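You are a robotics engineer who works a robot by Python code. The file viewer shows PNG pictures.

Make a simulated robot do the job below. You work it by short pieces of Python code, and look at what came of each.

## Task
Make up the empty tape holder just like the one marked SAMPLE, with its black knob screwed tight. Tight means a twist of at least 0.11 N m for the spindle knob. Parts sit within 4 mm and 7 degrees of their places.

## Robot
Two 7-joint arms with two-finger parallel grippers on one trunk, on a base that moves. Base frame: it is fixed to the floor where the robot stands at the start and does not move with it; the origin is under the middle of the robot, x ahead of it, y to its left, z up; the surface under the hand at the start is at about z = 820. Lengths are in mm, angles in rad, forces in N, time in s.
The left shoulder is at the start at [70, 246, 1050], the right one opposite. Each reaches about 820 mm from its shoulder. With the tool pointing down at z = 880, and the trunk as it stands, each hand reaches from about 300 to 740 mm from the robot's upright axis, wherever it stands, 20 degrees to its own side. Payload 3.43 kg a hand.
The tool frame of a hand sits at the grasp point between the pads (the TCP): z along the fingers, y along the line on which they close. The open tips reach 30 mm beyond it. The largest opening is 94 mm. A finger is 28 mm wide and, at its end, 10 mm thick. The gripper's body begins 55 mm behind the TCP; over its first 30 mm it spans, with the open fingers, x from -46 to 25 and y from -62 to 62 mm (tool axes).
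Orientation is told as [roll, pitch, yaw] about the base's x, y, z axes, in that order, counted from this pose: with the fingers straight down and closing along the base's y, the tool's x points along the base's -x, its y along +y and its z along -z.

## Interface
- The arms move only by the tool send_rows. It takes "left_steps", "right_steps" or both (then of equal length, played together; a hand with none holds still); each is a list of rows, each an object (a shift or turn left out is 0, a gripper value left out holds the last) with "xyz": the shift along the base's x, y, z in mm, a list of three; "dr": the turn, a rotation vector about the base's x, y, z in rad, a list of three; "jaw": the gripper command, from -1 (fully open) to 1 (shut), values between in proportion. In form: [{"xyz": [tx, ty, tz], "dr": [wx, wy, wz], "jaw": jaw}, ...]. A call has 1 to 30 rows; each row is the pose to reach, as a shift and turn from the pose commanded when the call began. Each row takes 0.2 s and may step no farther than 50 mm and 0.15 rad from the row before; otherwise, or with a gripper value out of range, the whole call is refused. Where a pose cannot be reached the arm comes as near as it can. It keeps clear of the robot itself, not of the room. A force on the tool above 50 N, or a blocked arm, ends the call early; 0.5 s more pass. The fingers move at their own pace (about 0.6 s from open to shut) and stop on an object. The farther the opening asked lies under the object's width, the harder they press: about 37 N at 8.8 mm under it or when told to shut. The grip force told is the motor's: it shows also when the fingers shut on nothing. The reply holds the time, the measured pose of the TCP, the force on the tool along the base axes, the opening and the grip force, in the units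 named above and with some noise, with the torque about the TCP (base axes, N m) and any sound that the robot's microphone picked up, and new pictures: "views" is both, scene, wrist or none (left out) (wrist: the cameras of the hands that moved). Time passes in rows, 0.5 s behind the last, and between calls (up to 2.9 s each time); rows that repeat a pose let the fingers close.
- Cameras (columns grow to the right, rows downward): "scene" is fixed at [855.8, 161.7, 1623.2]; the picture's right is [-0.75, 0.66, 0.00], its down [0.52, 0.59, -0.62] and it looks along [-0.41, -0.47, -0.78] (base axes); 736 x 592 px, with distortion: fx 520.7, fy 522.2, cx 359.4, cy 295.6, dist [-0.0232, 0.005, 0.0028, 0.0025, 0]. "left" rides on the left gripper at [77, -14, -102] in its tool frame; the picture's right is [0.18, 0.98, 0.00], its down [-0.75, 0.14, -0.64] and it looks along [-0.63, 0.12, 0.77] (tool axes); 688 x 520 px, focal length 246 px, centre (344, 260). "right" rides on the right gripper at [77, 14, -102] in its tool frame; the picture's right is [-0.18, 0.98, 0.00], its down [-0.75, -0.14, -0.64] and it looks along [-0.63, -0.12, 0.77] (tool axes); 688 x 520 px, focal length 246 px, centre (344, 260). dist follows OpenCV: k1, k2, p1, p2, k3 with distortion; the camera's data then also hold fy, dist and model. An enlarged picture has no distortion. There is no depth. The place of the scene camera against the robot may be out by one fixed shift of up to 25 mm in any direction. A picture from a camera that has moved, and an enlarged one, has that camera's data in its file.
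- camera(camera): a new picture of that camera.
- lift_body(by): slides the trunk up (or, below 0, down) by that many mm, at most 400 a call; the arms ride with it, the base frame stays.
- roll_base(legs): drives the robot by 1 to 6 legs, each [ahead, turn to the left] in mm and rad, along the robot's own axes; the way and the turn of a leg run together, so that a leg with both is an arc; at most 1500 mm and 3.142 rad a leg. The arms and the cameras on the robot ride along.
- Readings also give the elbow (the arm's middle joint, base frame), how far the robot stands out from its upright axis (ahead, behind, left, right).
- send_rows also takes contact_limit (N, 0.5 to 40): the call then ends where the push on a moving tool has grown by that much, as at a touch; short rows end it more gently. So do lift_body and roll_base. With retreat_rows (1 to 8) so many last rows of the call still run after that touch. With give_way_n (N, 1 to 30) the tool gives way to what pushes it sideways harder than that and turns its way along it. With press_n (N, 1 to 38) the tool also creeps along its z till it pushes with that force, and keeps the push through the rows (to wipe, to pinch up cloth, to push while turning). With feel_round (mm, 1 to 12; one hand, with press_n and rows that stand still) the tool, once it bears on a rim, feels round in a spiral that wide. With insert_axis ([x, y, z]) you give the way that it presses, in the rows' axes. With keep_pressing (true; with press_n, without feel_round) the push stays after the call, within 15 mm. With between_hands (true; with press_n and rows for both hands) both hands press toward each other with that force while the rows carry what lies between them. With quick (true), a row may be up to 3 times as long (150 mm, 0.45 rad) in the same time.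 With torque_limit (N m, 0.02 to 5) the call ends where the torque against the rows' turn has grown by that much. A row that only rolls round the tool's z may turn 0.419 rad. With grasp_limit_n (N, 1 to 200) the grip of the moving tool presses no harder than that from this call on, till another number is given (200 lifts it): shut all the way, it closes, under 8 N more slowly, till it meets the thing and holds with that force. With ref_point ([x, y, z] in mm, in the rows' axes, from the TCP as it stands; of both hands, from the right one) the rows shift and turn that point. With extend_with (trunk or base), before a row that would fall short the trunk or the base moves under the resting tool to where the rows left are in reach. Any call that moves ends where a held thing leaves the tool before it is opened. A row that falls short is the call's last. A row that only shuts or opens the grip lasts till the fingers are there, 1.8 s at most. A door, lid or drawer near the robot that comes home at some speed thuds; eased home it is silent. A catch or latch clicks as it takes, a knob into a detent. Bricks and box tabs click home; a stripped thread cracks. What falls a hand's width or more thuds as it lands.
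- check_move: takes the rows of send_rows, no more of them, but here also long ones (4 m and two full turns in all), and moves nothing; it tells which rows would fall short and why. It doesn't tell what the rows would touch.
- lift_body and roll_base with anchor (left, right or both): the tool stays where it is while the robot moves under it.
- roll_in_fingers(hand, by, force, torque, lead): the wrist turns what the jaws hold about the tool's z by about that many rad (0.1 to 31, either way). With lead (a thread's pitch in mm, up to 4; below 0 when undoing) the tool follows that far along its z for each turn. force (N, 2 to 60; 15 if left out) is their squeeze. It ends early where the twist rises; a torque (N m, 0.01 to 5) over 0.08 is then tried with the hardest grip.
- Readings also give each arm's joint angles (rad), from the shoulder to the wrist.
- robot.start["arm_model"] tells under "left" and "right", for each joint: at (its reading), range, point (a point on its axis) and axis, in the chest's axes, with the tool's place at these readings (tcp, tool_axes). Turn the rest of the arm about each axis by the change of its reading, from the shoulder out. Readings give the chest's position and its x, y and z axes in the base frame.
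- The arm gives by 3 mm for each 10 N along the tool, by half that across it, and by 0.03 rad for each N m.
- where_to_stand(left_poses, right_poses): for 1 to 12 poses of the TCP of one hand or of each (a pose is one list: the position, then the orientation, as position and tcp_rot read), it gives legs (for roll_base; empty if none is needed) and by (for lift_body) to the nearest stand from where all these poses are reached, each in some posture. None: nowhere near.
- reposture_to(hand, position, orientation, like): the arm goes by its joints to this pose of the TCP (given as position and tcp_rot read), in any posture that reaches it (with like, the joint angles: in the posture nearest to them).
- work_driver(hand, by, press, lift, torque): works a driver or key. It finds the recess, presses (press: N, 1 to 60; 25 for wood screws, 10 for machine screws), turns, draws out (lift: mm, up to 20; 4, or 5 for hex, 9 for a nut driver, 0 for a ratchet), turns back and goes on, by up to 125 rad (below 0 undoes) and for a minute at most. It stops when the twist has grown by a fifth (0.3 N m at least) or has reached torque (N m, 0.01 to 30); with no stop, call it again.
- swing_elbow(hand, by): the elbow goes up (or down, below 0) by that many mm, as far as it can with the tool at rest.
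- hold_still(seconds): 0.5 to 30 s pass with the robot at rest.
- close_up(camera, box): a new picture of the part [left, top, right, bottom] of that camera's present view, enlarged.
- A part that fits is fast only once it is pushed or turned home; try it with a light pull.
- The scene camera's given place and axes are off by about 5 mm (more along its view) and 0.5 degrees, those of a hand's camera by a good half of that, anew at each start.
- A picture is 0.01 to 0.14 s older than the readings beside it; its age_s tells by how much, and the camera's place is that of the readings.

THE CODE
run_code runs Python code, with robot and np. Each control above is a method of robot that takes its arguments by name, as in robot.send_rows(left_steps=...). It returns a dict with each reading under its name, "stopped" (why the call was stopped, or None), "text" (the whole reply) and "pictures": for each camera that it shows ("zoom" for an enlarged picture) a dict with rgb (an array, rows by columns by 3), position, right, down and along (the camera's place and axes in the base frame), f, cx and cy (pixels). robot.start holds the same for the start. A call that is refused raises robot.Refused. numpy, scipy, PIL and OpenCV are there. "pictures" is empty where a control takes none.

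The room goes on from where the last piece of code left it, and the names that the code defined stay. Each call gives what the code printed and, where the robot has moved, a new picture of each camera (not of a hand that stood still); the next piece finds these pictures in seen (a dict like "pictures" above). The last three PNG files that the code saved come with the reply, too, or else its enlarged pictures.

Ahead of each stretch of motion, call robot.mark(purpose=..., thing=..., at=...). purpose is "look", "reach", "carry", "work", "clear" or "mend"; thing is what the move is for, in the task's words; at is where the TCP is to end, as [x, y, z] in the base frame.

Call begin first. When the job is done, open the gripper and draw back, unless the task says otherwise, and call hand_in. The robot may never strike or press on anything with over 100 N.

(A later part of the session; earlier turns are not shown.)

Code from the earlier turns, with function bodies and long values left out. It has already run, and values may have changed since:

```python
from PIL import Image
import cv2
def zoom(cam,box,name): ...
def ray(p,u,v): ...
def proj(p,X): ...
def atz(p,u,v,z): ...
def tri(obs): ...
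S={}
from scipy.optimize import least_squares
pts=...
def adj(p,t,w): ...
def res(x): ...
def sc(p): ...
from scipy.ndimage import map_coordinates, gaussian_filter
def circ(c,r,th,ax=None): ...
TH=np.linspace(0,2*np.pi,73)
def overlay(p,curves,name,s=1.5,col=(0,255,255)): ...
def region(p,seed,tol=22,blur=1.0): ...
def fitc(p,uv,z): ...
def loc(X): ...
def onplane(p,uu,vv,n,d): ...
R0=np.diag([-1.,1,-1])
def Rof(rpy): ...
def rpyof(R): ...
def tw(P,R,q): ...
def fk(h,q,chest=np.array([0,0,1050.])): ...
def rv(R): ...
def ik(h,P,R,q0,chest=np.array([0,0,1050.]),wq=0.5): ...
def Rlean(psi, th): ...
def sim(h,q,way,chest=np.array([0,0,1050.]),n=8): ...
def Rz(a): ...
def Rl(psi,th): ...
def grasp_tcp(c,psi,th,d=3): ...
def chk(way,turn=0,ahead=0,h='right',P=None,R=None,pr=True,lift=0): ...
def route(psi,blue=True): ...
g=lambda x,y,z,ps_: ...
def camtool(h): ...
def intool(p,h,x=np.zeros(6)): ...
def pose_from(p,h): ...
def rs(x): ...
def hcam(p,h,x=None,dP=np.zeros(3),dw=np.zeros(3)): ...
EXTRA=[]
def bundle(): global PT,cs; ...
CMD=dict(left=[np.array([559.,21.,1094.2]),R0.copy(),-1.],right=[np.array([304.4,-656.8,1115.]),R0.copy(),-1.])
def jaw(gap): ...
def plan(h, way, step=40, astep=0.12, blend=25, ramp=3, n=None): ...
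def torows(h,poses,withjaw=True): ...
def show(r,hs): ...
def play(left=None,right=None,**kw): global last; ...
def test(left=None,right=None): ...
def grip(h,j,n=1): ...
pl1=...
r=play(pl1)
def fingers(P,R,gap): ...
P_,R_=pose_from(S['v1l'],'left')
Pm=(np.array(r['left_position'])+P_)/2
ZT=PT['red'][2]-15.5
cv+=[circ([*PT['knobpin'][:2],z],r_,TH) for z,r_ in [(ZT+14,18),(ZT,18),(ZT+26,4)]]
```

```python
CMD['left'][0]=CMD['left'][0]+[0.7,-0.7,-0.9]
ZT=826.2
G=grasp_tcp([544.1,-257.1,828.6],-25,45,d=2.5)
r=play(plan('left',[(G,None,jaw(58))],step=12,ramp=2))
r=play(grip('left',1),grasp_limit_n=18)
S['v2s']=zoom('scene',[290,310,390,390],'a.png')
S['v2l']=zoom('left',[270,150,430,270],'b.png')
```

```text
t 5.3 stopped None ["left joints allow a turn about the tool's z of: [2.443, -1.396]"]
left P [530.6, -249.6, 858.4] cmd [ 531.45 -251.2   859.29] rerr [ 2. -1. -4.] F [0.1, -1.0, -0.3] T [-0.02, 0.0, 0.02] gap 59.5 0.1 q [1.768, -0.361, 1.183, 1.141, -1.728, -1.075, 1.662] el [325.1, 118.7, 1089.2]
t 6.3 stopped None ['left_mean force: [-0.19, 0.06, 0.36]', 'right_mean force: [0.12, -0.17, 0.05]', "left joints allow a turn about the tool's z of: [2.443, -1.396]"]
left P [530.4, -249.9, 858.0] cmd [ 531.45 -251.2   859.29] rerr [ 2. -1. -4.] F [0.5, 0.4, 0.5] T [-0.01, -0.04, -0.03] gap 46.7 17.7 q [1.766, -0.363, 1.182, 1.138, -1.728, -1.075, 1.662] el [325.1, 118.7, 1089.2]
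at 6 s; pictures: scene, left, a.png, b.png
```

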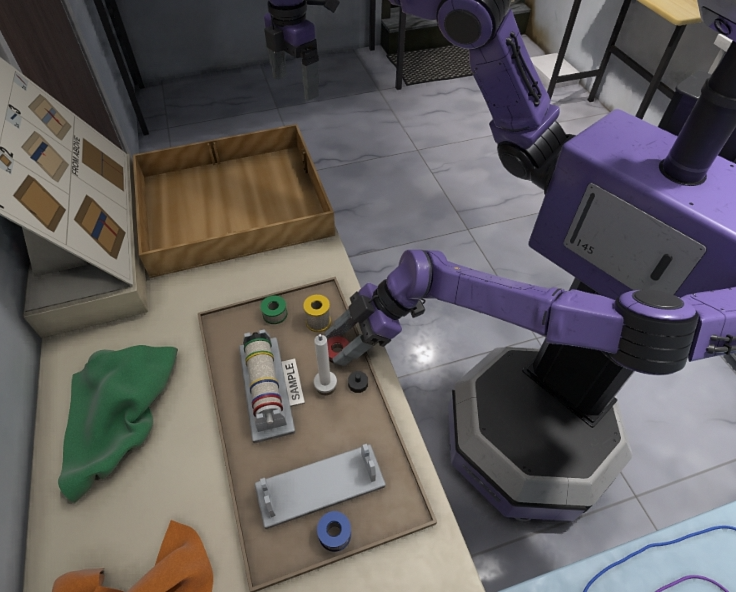

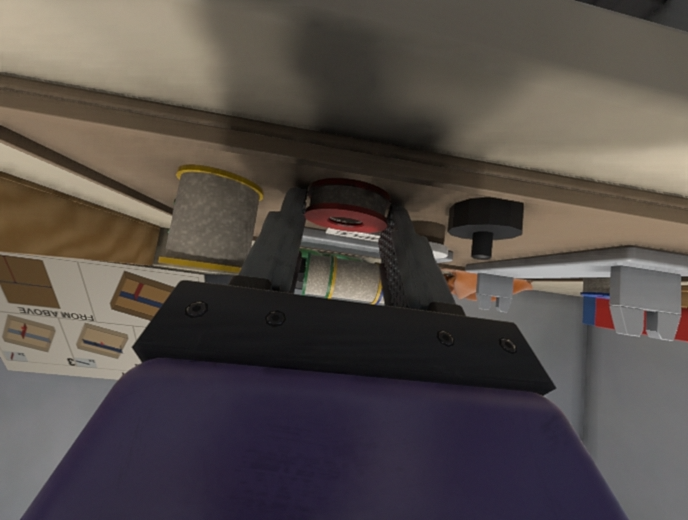

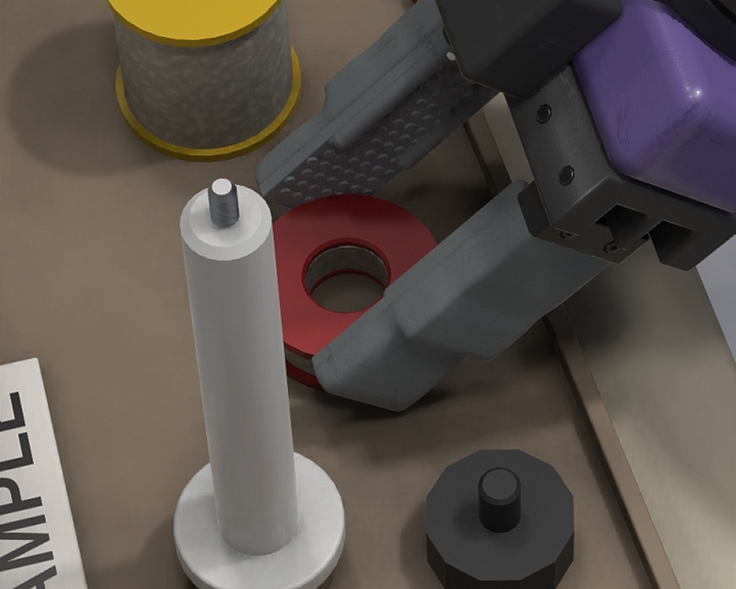

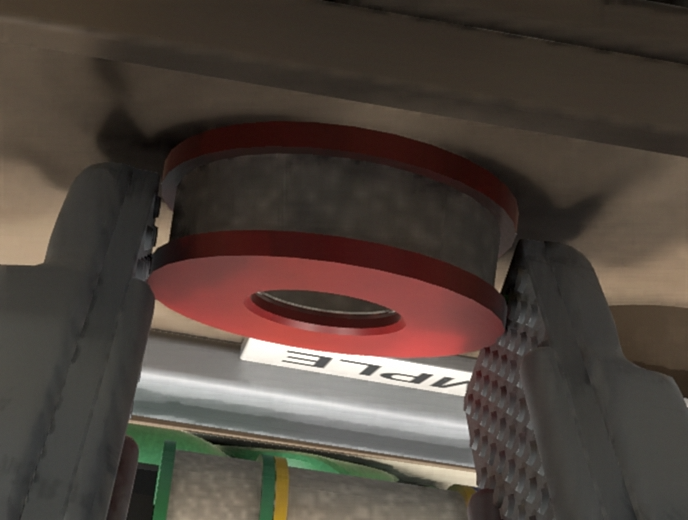

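```python
SP=np.array([604.7,-216.6])
off=np.array([13.7,-7.1,-32.0])   # roll bottom centre minus TCP
T=np.r_[SP,989]-off
robot.mark(purpose='carry',thing='red tape roll',at=(np.r_[SP,848]-off).round().tolist())
p_=plan('left',[(np.array([544.5,-256.5,1004])-off,None),(np.r_[SP,1008]-off,None),(T,None)],step=30,blend=22,ramp=3)
print(np.array([q[0]+off for q in p_]))
if test(p_):
    r=play(p_)
    S['v3s']=zoom('scene',[275,290,375,370],'a.png')
    S['v3l']=zoom('left',[270,120,430,240],'b.png')
```

```text
[[ 545.13 -258.24  833.12]
 [ 545.07 -258.08  848.65]
 [ 544.98 -257.83  873.9 ]
 [ 544.87 -257.53  903.04]
 [ 544.77 -257.23  932.17]
 [ 544.66 -256.94  961.31]
 [ 545.44 -256.06  989.44]
 [ 558.01 -247.55 1004.24]
 [ 581.71 -231.83 1006.47]
 [ 598.91 -220.44 1003.02]
 [ 604.7  -216.6   994.83]
 [ 604.7  -216.6   989.  ]]
every row is in reach
t 9.2 stopped None ["left joints allow a turn about the tool's z of: [4.189, -1.745]"]
left P [590.3, -210.4, 1020.8] cmd [ 591.  -209.5 1021. ] rerr [ 2. -1. -4.] F [-0.1, 0.5, -0.7] T [-0.01, 0.02, 0.04] gap 46.7 17.8 q [1.925, -0.225, 1.438, 1.025, -1.44, -1.239, 1.295] el [332.1, 152.9, 1140.9]
at 9 s; pictures: scene, left, a.png, b.png
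```

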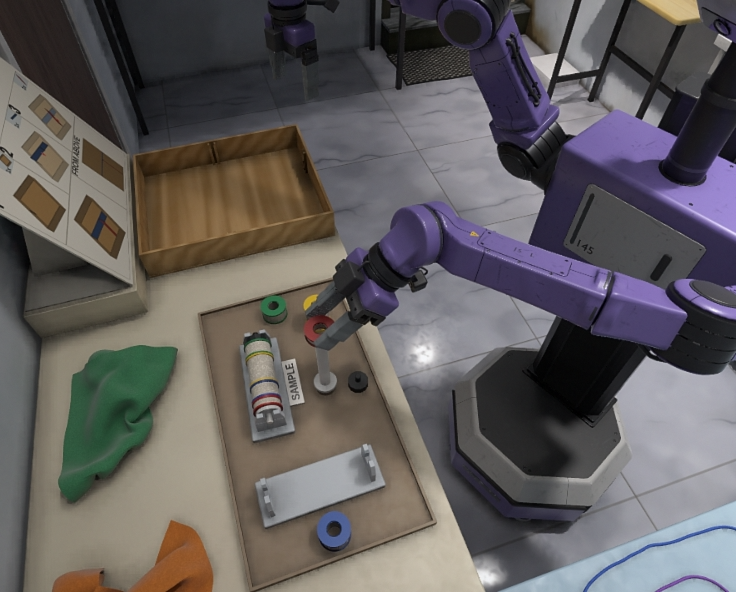

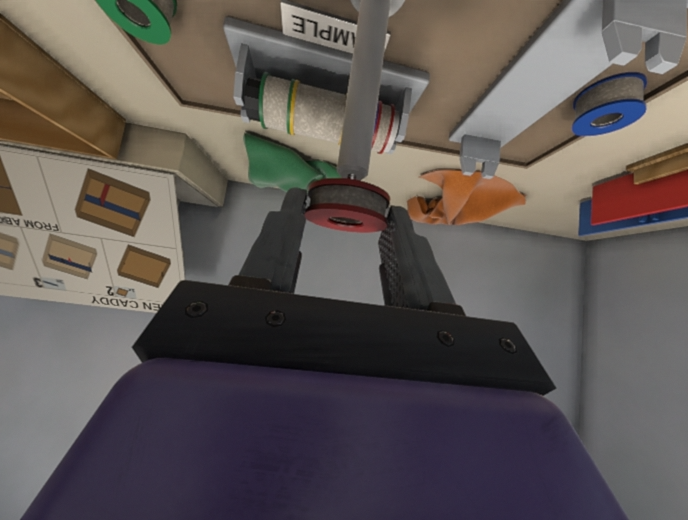

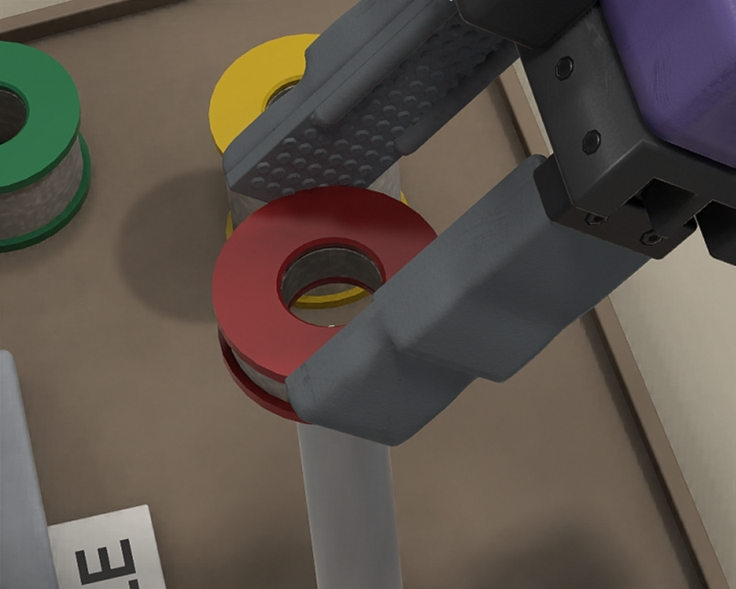

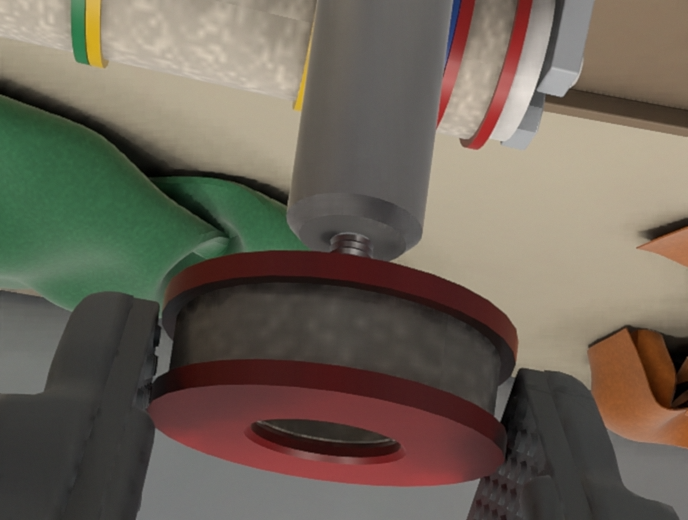

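```python
def edges(p,C,k=6,blur=1.0):
    if '_g' not in p: p['_g']=cv2.GaussianBlur(p['rgb'].astype(np.float32),(0,0),blur)
    im=p['_g'];uv=proj(p,C);t=np.gradient(uv,axis=0);n=np.stack([t[:,1],-t[:,0]],1);n/=np.linalg.norm(n,axis=1)[:,None]
    s=np.arange(-k,k+.01,.25);Q=uv[:,None]+n[:,None]*s[None,:,None]
    V=np.stack([map_coordinates(im[...,c],[Q[...,1],Q[...,0]],order=3,mode='nearest',prefilter=False) for c in range(3)],-1)
    G=np.linalg.norm(np.gradient(V,axis=1),axis=2)*4;i=G.argmax(1);ok=(G.max(1)>2.5)&(i>0)&(i<len(s)-1)
    ok&=(uv[:,0]>3)&(uv[:,1]>3)&(uv[:,0]<im.shape[1]-4)&(uv[:,1]<im.shape[0]-4)
    return Q[np.arange(len(i)),i],n,ok
def fitrim(views,c,r,freer=True,ks=(8,5,3),zsig=50,tilt=False):
    x=np.r_[c,r,0,0].astype(float);th=np.linspace(0,2*np.pi,120)
    cf=lambda x:circ(x[:3],x[3],th,[x[4],x[5],1])
    for k in ks:
        E=[edges(p,cf(x),k) for p in views]
        def f(x):return np.r_[np.concatenate([(((proj(p,cf(x))-q)*n).sum(1))[ok] for p,(q,n,ok) in zip(views,E)]),np.repeat([(x[3]-r)/(5 if freer else .02),(x[2]-c[2])/zsig,x[4]/(1 if tilt else 1e-4),x[5]/(1 if tilt else 1e-4)],30)]
        s=least_squares(f,x,loss='cauchy',f_scale=max(.7,k/4),x_scale=[1,1,1,1,.01,.01]);x=s.x
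    return x,int((np.abs(s.fun[:-120])<1).sum())
vs=[sc(S['v3s']),hcam(S['v3l'],'left')]
a_=fitrim(vs,[604,-217.5,1004.5],23.75);print('roll',a_,fitrim(vs,a_[0][:3],23.75,tilt=True))
b_=fitrim([sc(S['sp']),vs[1]],[604.7,-216.6,971.5],9.8);print('rod',b_)
print('roll at pick',fitrim([sc(S['v2s']),hcam(S['v2l'],'left')],[544.2,-256.9,841.5],23.75))
print(pose_from(S['v3l'],'left')[0],pose_from(S['v2l'],'left')[0])
cv=[circ(a_[0][:3],a_[0][3],TH),circ(b_[0][:3],b_[0][3],TH),circ(a_[0][:3]-[0,0,1],10.4,TH)]
overlay(vs[0],cv,'a.png',1.2);overlay(vs[1],cv,'b.png',1.2)
```

```text
roll (array([ 604.54, -216.65, 1003.03,   24.  ,   -0.  ,   -0.  ]), 130) (array([ 604.45, -216.5 , 1003.05,   23.86,   -0.  ,   -0.  ]), 127)
rod (array([ 605.28, -216.06,  971.99,    9.49,    0.  ,   -0.  ]), 132)
roll at pick (array([ 544.17, -257.13,  840.98,   23.95,   -0.  ,    0.  ]), 85)
[ 590.04 -209.8  1020.12] [ 529.68 -252.05  857.87]
at 9 s; pictures: a.png, b.png
```

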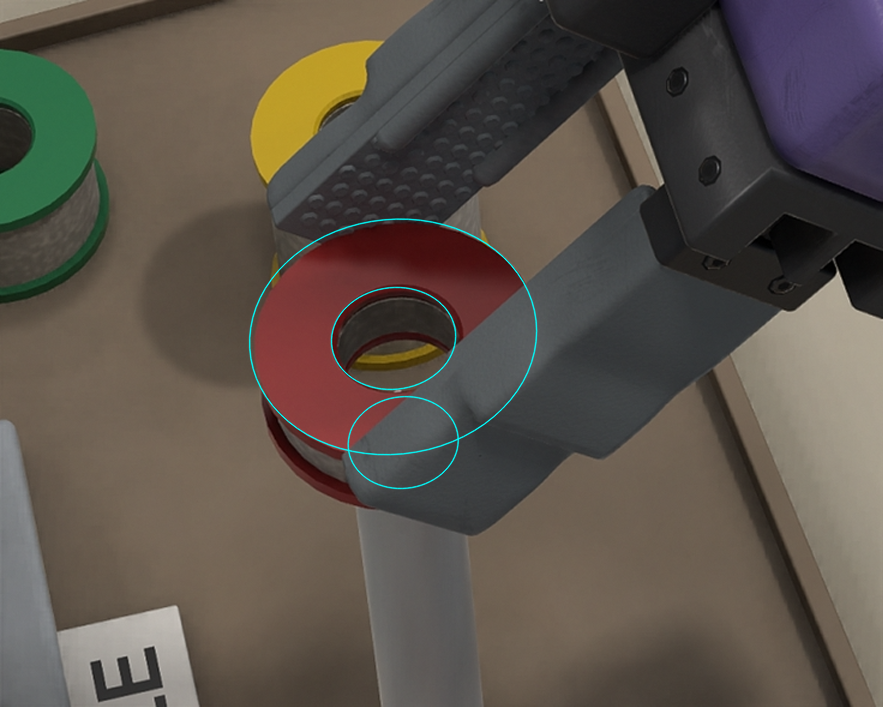

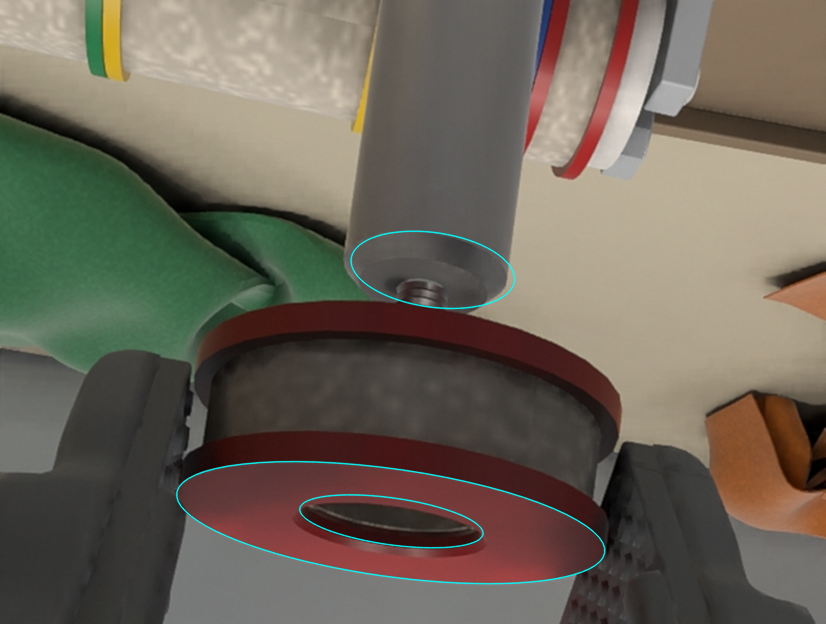

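```python
print(fitrim(vs[:1],[604,-216.5,1003.3],23.75,zsig=.01),fitrim([sc(S['sp'])],[604.7,-216.6,971.7],9.8,zsig=.01))
T=CMD['left'][0]+[0.6,0,-30]
r=play(plan('left',[(CMD['left'][0]+[0.6,0,-8],None),(T,None)],step=5,ramp=1,blend=3),contact_limit=6)
if not r['stopped']:
    T2=T.copy();T2[2]=858.2+(846.8-826.2)+1.5
    r=play(plan('left',[(T2,None)],step=8,ramp=2),contact_limit=8)
S['v4s']=zoom('scene',[275,320,385,408],'a.png')
S['v4l']=zoom('left',[270,120,430,240],'b.png')
```

```text
(array([ 604.6 , -215.46, 1003.3 ,   23.88,    0.  ,   -0.  ]), 74) (array([ 605.17, -216.2 ,  971.7 ,    9.49,    0.  ,    0.  ]), 107)
t 11.2 stopped None ["left joints allow a turn about the tool's z of: [4.189, -1.745]"]
left P [591.1, -209.2, 991.3] cmd [ 591.6 -209.5  991. ] rerr [ 2. -1. -4.] F [0.0, 0.8, 0.2] T [-0.02, -0.02, 0.01] gap 46.7 17.7 q [1.878, -0.216, 1.407, 1.058, -1.506, -1.197, 1.328] el [332.1, 153.8, 1131.2]
t 16.1 stopped None ["left joints allow a turn about the tool's z of: [4.363, -1.571]"]
left P [590.6, -208.6, 879.9] cmd [ 591.6 -209.5  880.3] rerr [ 1. -0. -4.] F [-0.2, -2.1, -0.5] T [-0.05, -0.02, 0.01] gap 46.7 17.8 q [1.735, -0.232, 1.248, 1.093, -1.716, -1.03, 1.447] el [342.4, 151.1, 1087.2]
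at 16 s; pictures: scene, left, a.png, b.png
```

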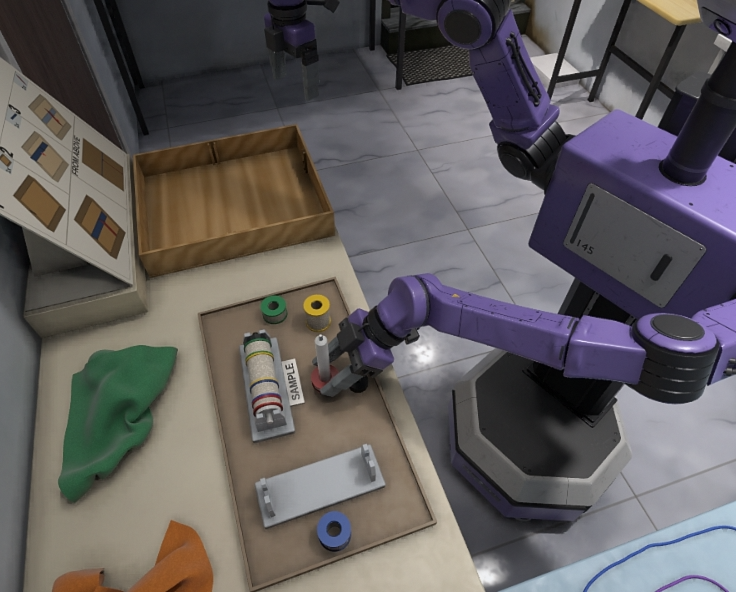

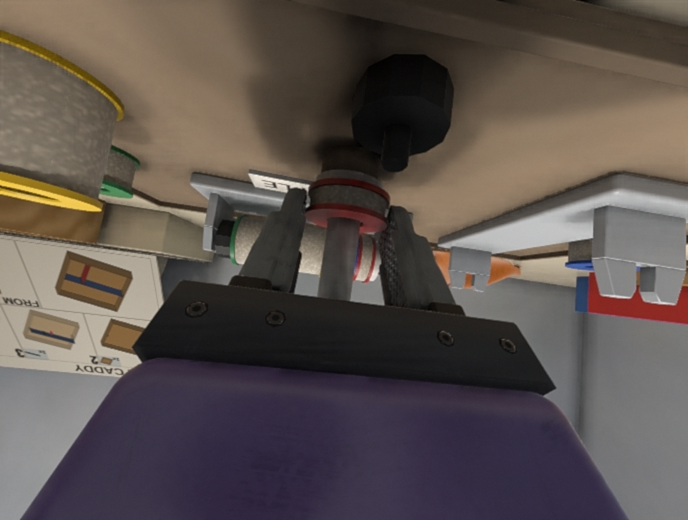

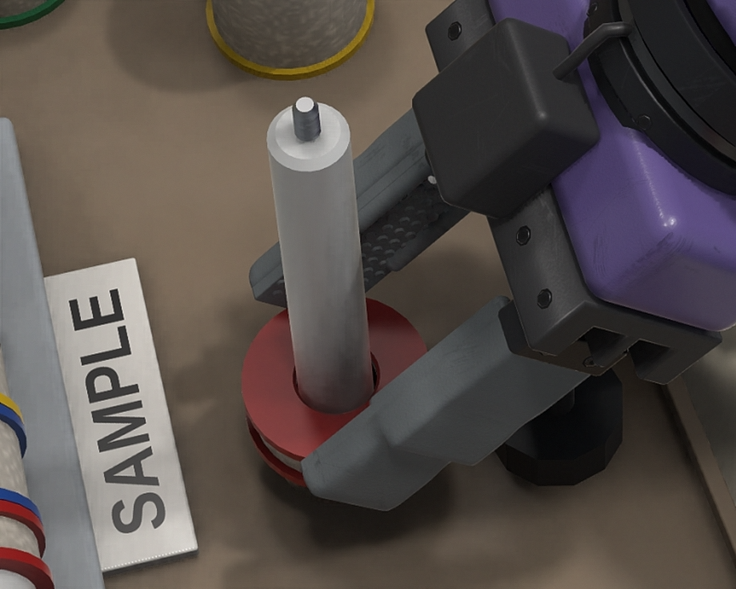

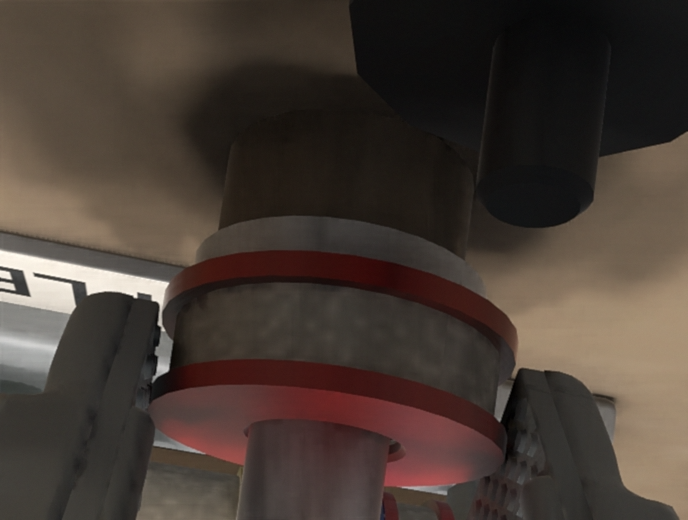

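```python
g45=lambda x,y,z:grasp_tcp([x,y,z],-25,45,d=2.5)
robot.mark(purpose='clear',thing='red tape roll',at=CMD['left'][0].round().tolist())
r=play(grip('left',jaw(60)))
G=g45(748.3,-21.8,842.5)
robot.mark(purpose='reach',thing='blue tape roll',at=G.round().tolist())
p_=plan('left',[(g45(552,-192,895),None),(g45(600,-95,935),None),(g45(746,-21.5,915),None),(G,None)],step=36,blend=25,ramp=4)
print(np.array([q[0]+off for q in p_]).round())
if test(p_):
    r=play(p_)
    S['v5s']=zoom('scene',[290,470,410,566],'a.png')
    S['v5l']=zoom('left',[270,120,430,240],'b.png')
```

```text
t 16.7 stopped None ['left_mean force: [0.49, -0.48, 0.02]', 'right_mean force: [0.32, 0.22, 0.38]', "left joints allow a turn about the tool's z of: [4.363, -1.571]"]
left P [590.8, -208.7, 879.5] cmd [ 591.6 -209.5  880.3] rerr [ 2. -1. -4.] F [-0.2, 0.2, -0.3] T [0.0, 0.01, 0.03] gap 59.8 0.0 q [1.733, -0.234, 1.248, 1.089, -1.714, -1.031, 1.445] el [342.4, 151.1, 1087.2]
[[ 602. -215.  852.]
 [ 592. -210.  860.]
 [ 575. -203.  874.]
 [ 561. -190.  892.]
 [ 568. -164.  906.]
 [ 582. -134.  918.]
 [ 598. -106.  929.]
 [ 623.  -85.  931.]
 [ 654.  -70.  926.]
 [ 685.  -54.  922.]
 [ 715.  -39.  918.]
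 [ 741.  -26.  908.]
 [ 748.  -23.  883.]
 [ 749.  -23.  860.]
 [ 749.  -23.  846.]
 [ 749.  -23.  841.]]
every row is in reach
t 20.3 stopped None ["left joints allow a turn about the tool's z of: [3.665, -2.094]"]
left P [734.4, -16.2, 873.8] cmd [735.65 -15.9  873.19] rerr [ 2. -1. -6.] F [0.1, -0.5, -0.2] T [-0.04, 0.02, 0.0] gap 59.8 0.1 q [1.632, 0.138, 1.304, 0.958, -1.566, -0.796, 0.78] el [358.3, 255.2, 1061.2]
at 20 s; pictures: scene, left, a.png, b.png
```

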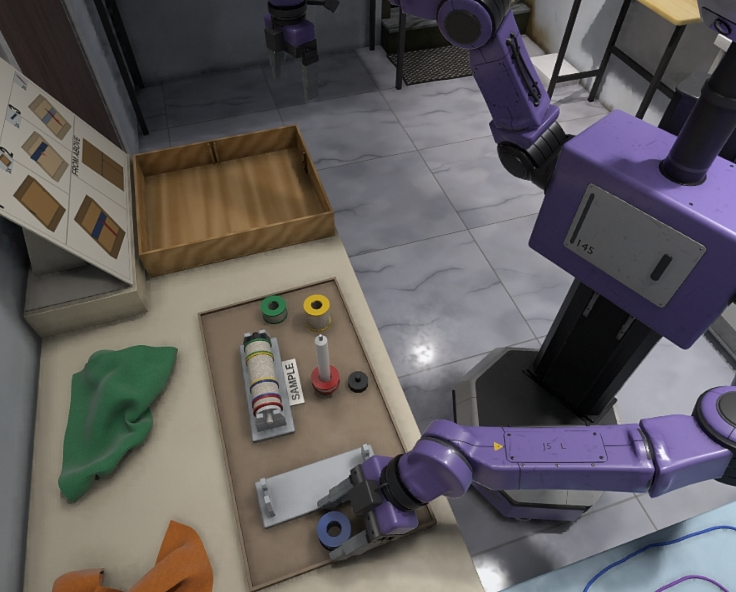

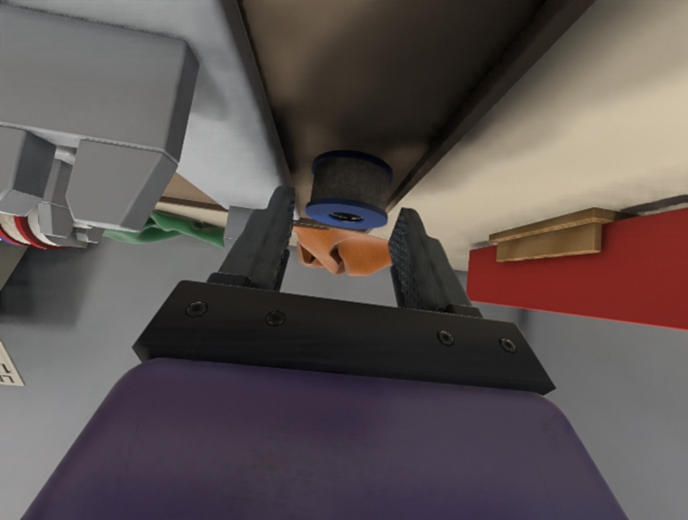

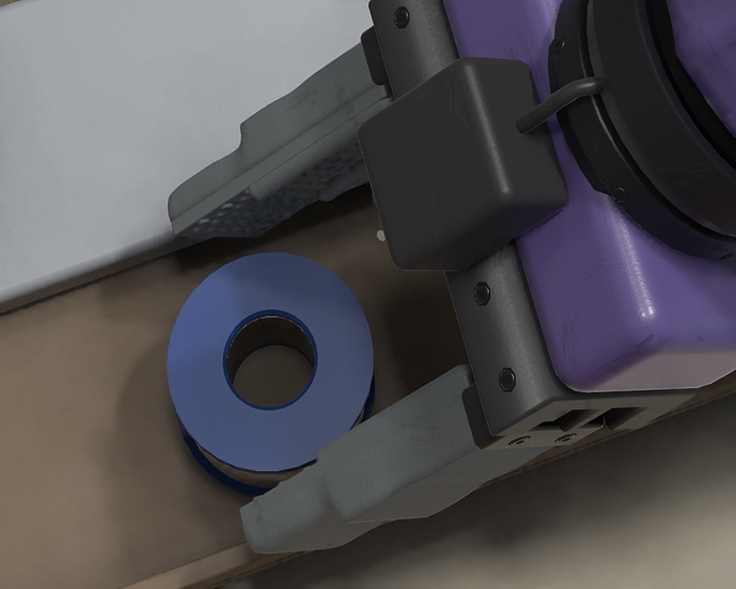

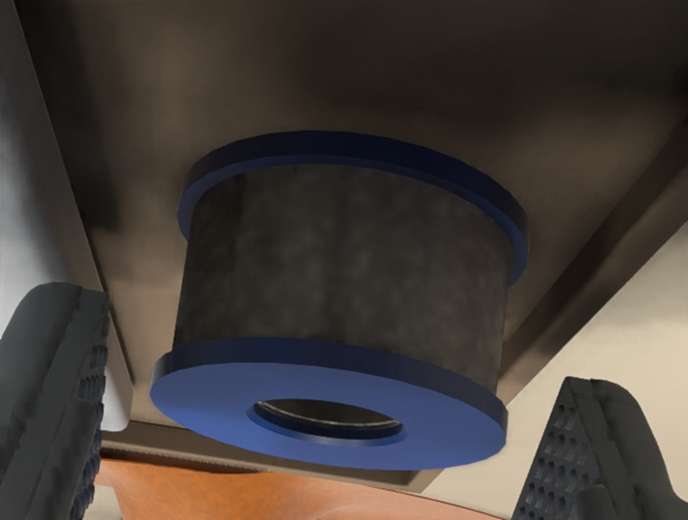

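```python
r=play(grip('left',1))
off=np.array([13.1,-6.8,-47.2])
robot.mark(purpose='carry',thing='blue tape roll',at=(np.r_[SP,863]-off).round().tolist())
p_=plan('left',[(np.array([742,-25,925])-off,None),(np.array([650,-155,1010])-off,None),(np.r_[SP,1010]-off,None),(np.r_[SP,989]-off,None)],step=36,blend=22,ramp=4)
print(np.array([q[0]+off for q in p_]).round())
if abs(r['left_finger_gap']-46.7)<1.5 and test(p_):
    r=play(p_)
    S['v6s']=zoom('scene',[275,285,375,365],'a.png')
    S['v6l']=zoom('left',[270,115,430,235],'b.png')
    vs=[sc(S['v6s']),hcam(S['v6l'],'left')]
    a_=fitrim(vs,[605,-216,1017],23.85);print('roll',a_,fitrim(vs,a_[0][:3],23.85,tilt=True),fitrim(vs[:1],[605,-216,1016.7],23.85,zsig=.01))
    b_=fitrim([sc(S['sp']),vs[1]],[605,-216.3,971.8],9.5);print('rod',b_)
    cv=[circ(a_[0][:3],a_[0][3],TH),circ(b_[0][:3],b_[0][3],TH),circ(a_[0][:3]-[0,0,28],23.85,TH)]
    overlay(vs[0],cv,'a.png',1.2);overlay(vs[1],cv,'b.png',1.2)
```

```text
t 21.4 stopped None ['left_mean force: [0.18, -0.05, 0.0]', 'right_mean force: [-0.26, -0.01, -0.05]', "left joints allow a turn about the tool's z of: [3.665, -2.094]"]
left P [734.0, -16.2, 873.9] cmd [735.65 -15.9  873.19] rerr [ 3. -1. -5.] F [0.1, -0.1, 0.6] T [0.0, 0.02, 0.01] gap 47.0 17.8 q [1.634, 0.138, 1.304, 0.962, -1.564, -0.796, 0.782] el [361.8, 256.5, 1060.4]
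[[ 748.  -23.  831.]
 [ 747.  -23.  844.]
 [ 746.  -24.  866.]
 [ 744.  -24.  897.]
 [ 738.  -31.  926.]
 [ 722.  -53.  943.]
 [ 705.  -77.  959.]
 [ 688. -101.  975.]
 [ 671. -126.  991.]
 [ 653. -150. 1005.]
 [ 634. -177. 1010.]
 [ 616. -201. 1010.]
 [ 607. -214. 1004.]
 [ 605. -217.  994.]
 [ 605. -217.  989.]]
every row is in reach
t 24.8 stopped None ["left joints allow a turn about the tool's z of: [4.189, -1.745]"]
left P [590.4, -208.5, 1035.9] cmd [ 591.6 -209.8 1036.2] rerr [ 3. -1. -3.] F [0.1, 0.5, -0.3] T [0.0, 0.03, 0.01] gap 47.0 18.5 q [1.984, -0.236, 1.403, 0.998, -1.36, -1.222, 1.265] el [321.0, 150.2, 1155.0]
roll (array([ 605.16, -216.52, 1017.31,   23.99,    0.  ,   -0.  ]), 27) (array([ 606.11, -217.66, 1016.57,   23.49,    0.  ,   -0.01]), 28) (array([ 606.32, -213.45, 1016.7 ,   23.65,    0.  ,    0.  ]), 31)
rod (array([ 605.04, -216.39,  971.38,    9.5 ,   -0.  ,    0.  ]), 123)
at 25 s; pictures: scene, left, a.png, b.png
```

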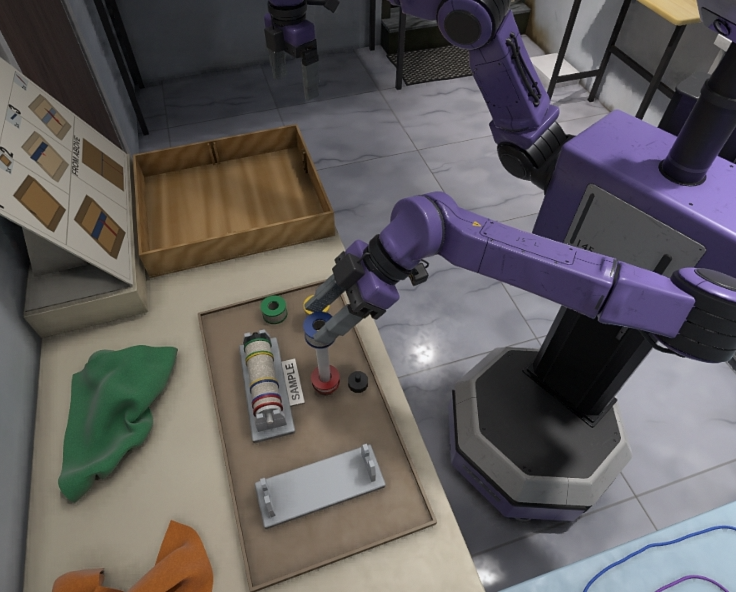

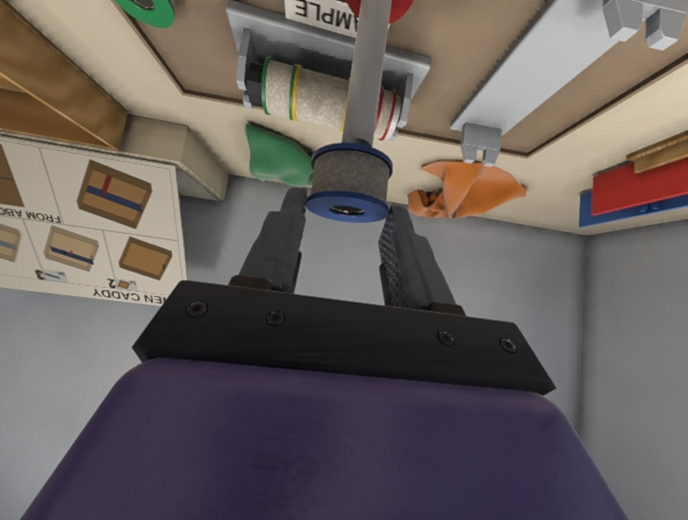

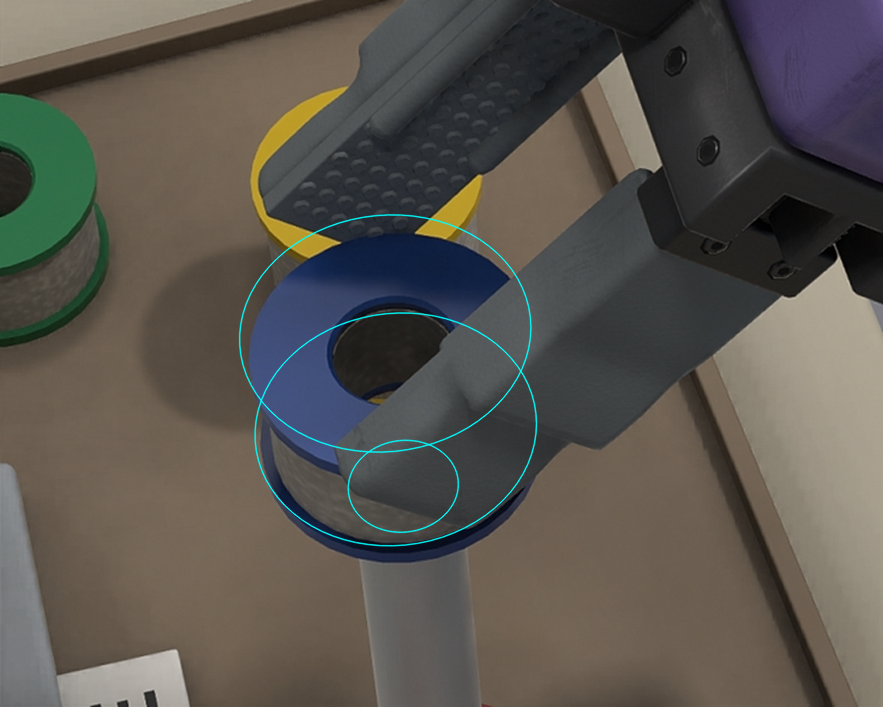

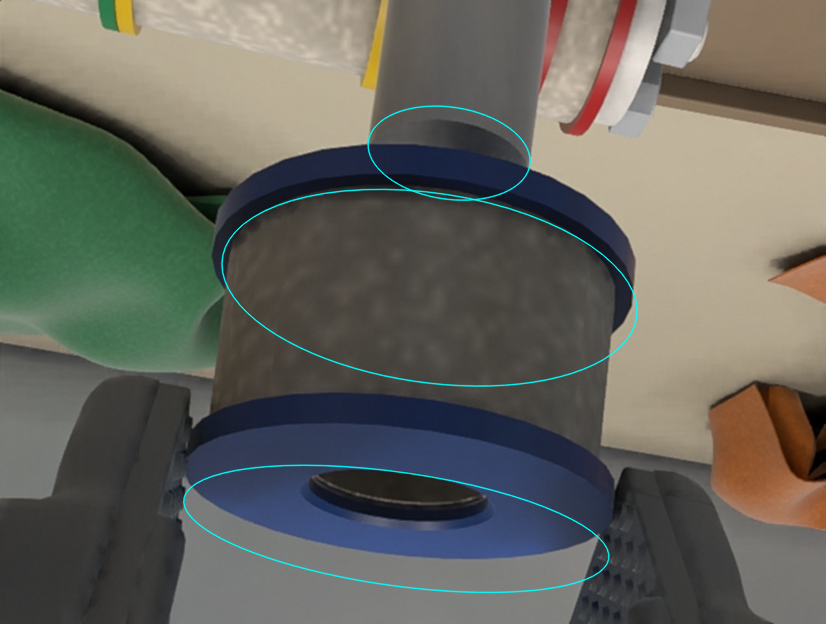

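```python
a_=fitrim(vs,[603.5,-215.5,1012.7],23.85);print('roll',a_,fitrim(vs,a_[0][:3],23.85,tilt=True))
S['v7s']=zoom('scene',[275,285,375,365],'a.png')
S['v7l']=zoom('left',[270,115,430,235],'b.png')
vs=[sc(S['v7s']),hcam(S['v7l'],'left')]
a_=fitrim(vs,[603.5,-215.5,1012.7],23.85);a_=fitrim(vs,a_[0][:3],23.85,tilt=True);print('roll',a_,pose_from(S['v7l'],'left')[0],pose_from(S['v6l'],'left')[0])
ax=np.r_[a_[0][4:],1];print(ax*1000)
cv=[circ(a_[0][:3],a_[0][3],TH,ax),circ(b_[0][:3],b_[0][3],TH),circ(a_[0][:3]-28*ax,23.85,TH,ax)]
overlay(vs[0],cv,'a.png',1.2);overlay(vs[1],cv,'b.png',1.2)
```

```text
roll (array([ 604.8 , -215.6 , 1013.06,   23.71,    0.  ,    0.  ]), 101) (array([ 604.67, -215.92, 1013.07,   23.35,   -0.  ,    0.01]), 104)
roll (array([ 604.68, -215.92, 1013.05,   23.37,   -0.  ,    0.01]), 102) [ 589.9  -209.75 1036.85] [ 589.9  -209.75 1036.85]
[  -1.61   11.89 1000.  ]
at 25 s; pictures: a.png, b.png
```

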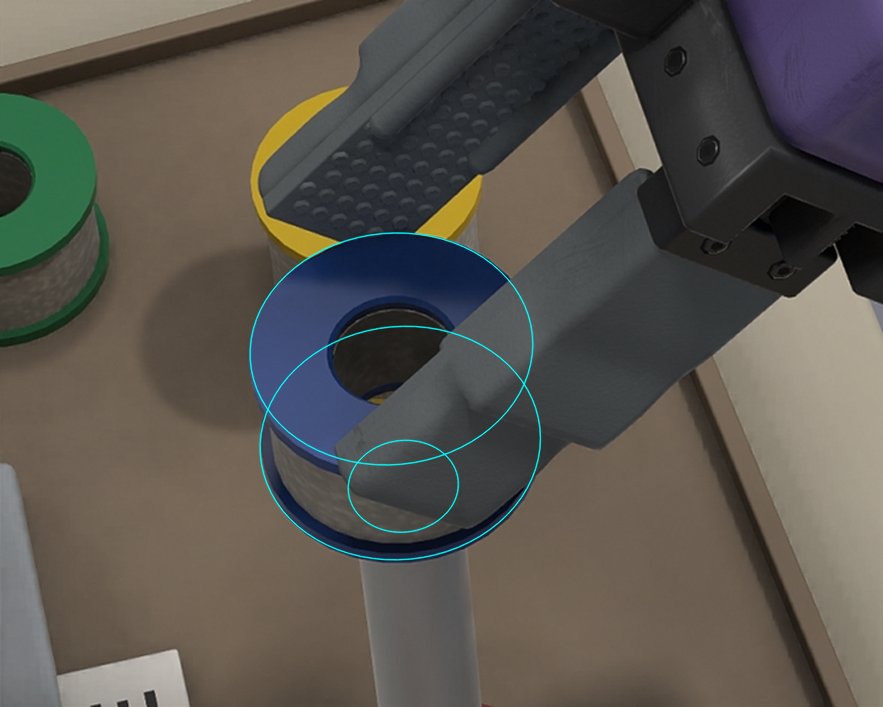

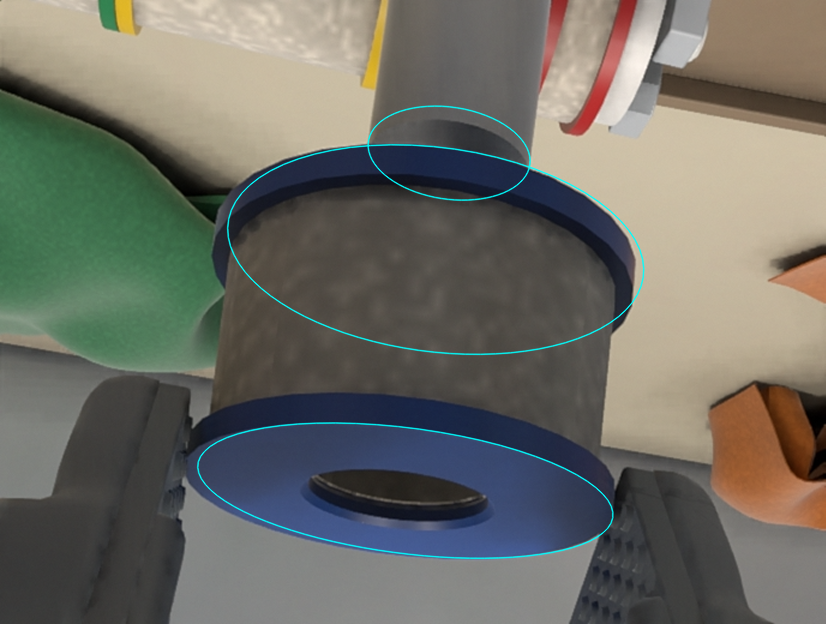

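```python
P=CMD['left'][0]
r=play(plan('left',[(P+[0.5,-0.3,-6],None),(P+[0.5,-0.3,-121],None)],step=7,ramp=2,blend=3),contact_limit=7)
S['v8s']=zoom('scene',[275,320,385,408],'a.png')
S['v8l']=zoom('left',[270,105,430,235],'b.png')
```

```text
t 30.3 stopped None ["left joints allow a turn about the tool's z of: [4.363, -1.571]"]
left P [591.9, -208.4, 915.8] cmd [ 592.1 -210.1  915.2] rerr [ 3. -1. -2.] F [1.0, -0.3, -1.1] T [0.01, 0.0, -0.01] gap 47.0 17.6 q [1.84, -0.243, 1.225, 1.091, -1.585, -1.026, 1.41] el [335.3, 150.4, 1112.0]
at 30 s; pictures: scene, left, a.png, b.png
```

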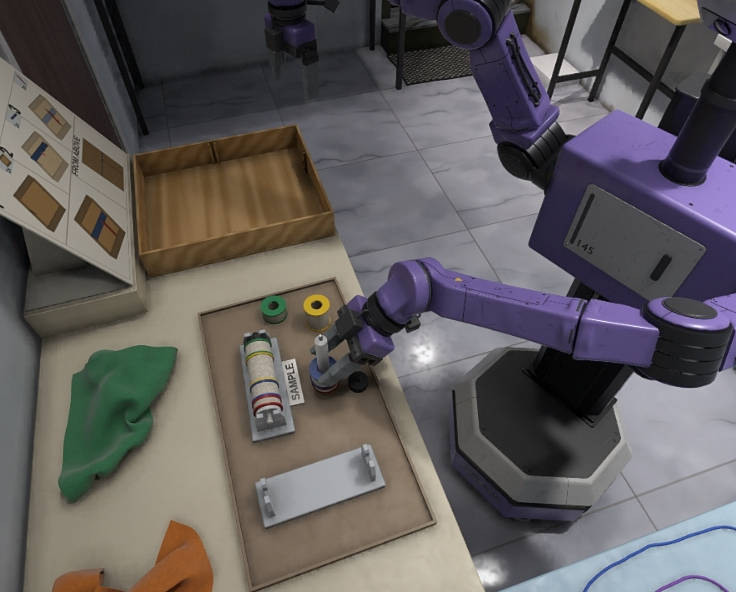

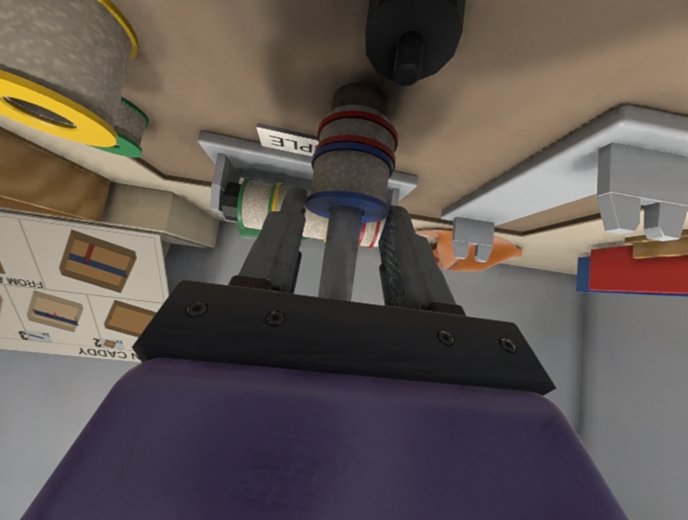

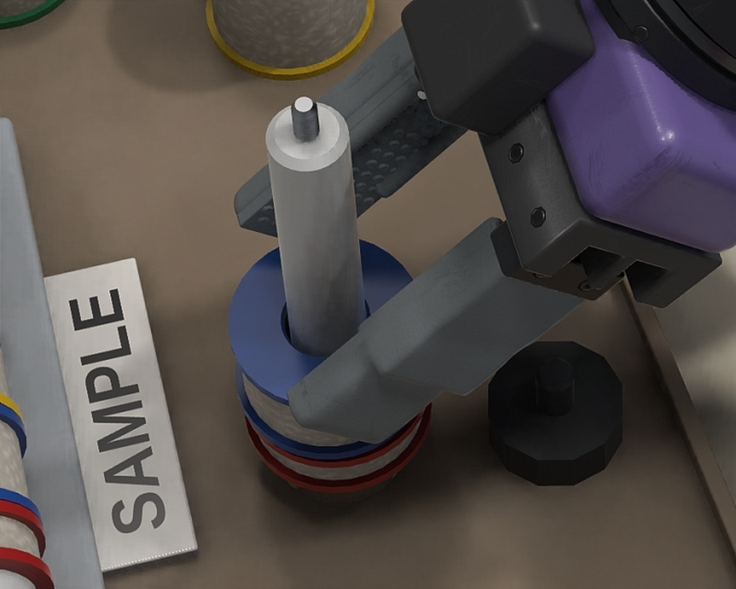

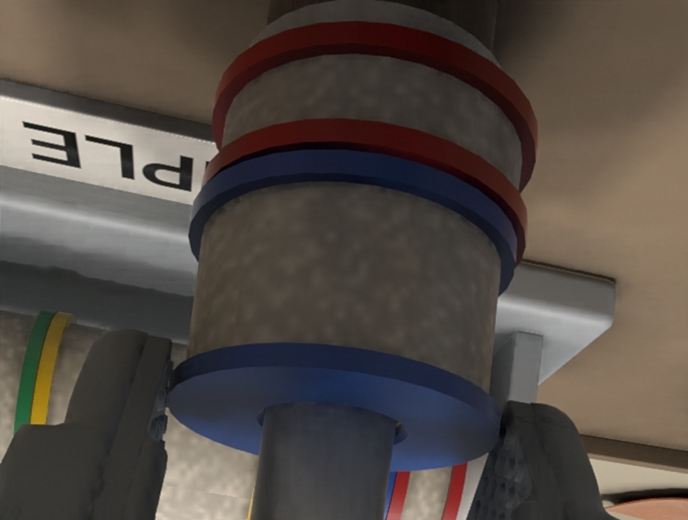

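```python
robot.mark(purpose='clear',thing='blue tape roll',at=g45(505,-30,985).round().tolist())
r=play(grip('left',jaw(60)))
pr=plan('right',[([520,-343,975],R0,jaw(64)),([527,-333.4,935],None),([527,-333.4,874],None)],step=40,blend=25,ramp=4)
pl_=plan('left',[(g45(548,-190,925),None),(g45(505,-30,985),None)],n=11,blend=25,ramp=3)
pl_+=[pl_[-1]]*(len(pr)-len(pl_))
print(np.array([q[0] for q in pr]).round()[-7:])
robot.mark(purpose='reach',thing='yellow tape roll',at=[527,-333,874])
if test(pl_,pr):
    r=play(pl_,pr)
    S['v9s']=zoom('scene',[265,265,375,353],'a.png')
    S['v9r']=zoom('right',[250,130,440,300],'b.png')
```

```text
t 30.9 stopped None ['left_mean force: [-0.12, -0.18, -0.18]', 'right_mean force: [-0.13, -0.34, -0.13]', "left joints allow a turn about the tool's z of: [4.363, -1.571]"]
left P [591.2, -208.7, 915.2] cmd [ 592.1 -210.1  915.2] rerr [ 3. -1. -3.] F [-1.0, -0.8, 1.4] T [-0.01, -0.02, 0.0] gap 60.0 0.2 q [1.841, -0.241, 1.223, 1.094, -1.585, -1.026, 1.414] el [335.3, 150.4, 1112.0]
[[ 491. -386.  994.]
 [ 511. -356.  980.]
 [ 524. -338.  954.]
 [ 527. -334.  920.]
 [ 527. -333.  895.]
 [ 527. -333.  880.]
 [ 527. -333.  874.]]
every row is in reach
t 34.7 stopped None ["left joints allow a turn about the tool's z of: [4.538, -1.396]", "right joints allow a turn about the tool's z of: [1.047, -4.014]"]
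left P [492.0, -24.2, 1018.1] cmd [ 492.35  -24.1  1015.69] rerr [ 3. -1. -2.] F [0.5, 0.3, -0.1] T [0.03, -0.01, 0.01] gap 60.0 0.0 q [2.206, 0.482, 1.285, 2.026, -1.485, -1.187, 1.592] el [289.8, 357.0, 1200.1]
right P [528.2, -332.3, 874.8] cmd [ 527.  -333.4  874. ] rerr [ 3. -3. -3.] F [0.6, -0.4, -0.2] T [-0.03, 0.02, 0.03] gap 64.9 0.1 q [2.426, -0.194, -0.405, 1.663, 0.808, -1.065, -0.244] el [278.6, -201.1, 1247.4]
at 35 s; pictures: scene, right, left, a.png, b.png
```

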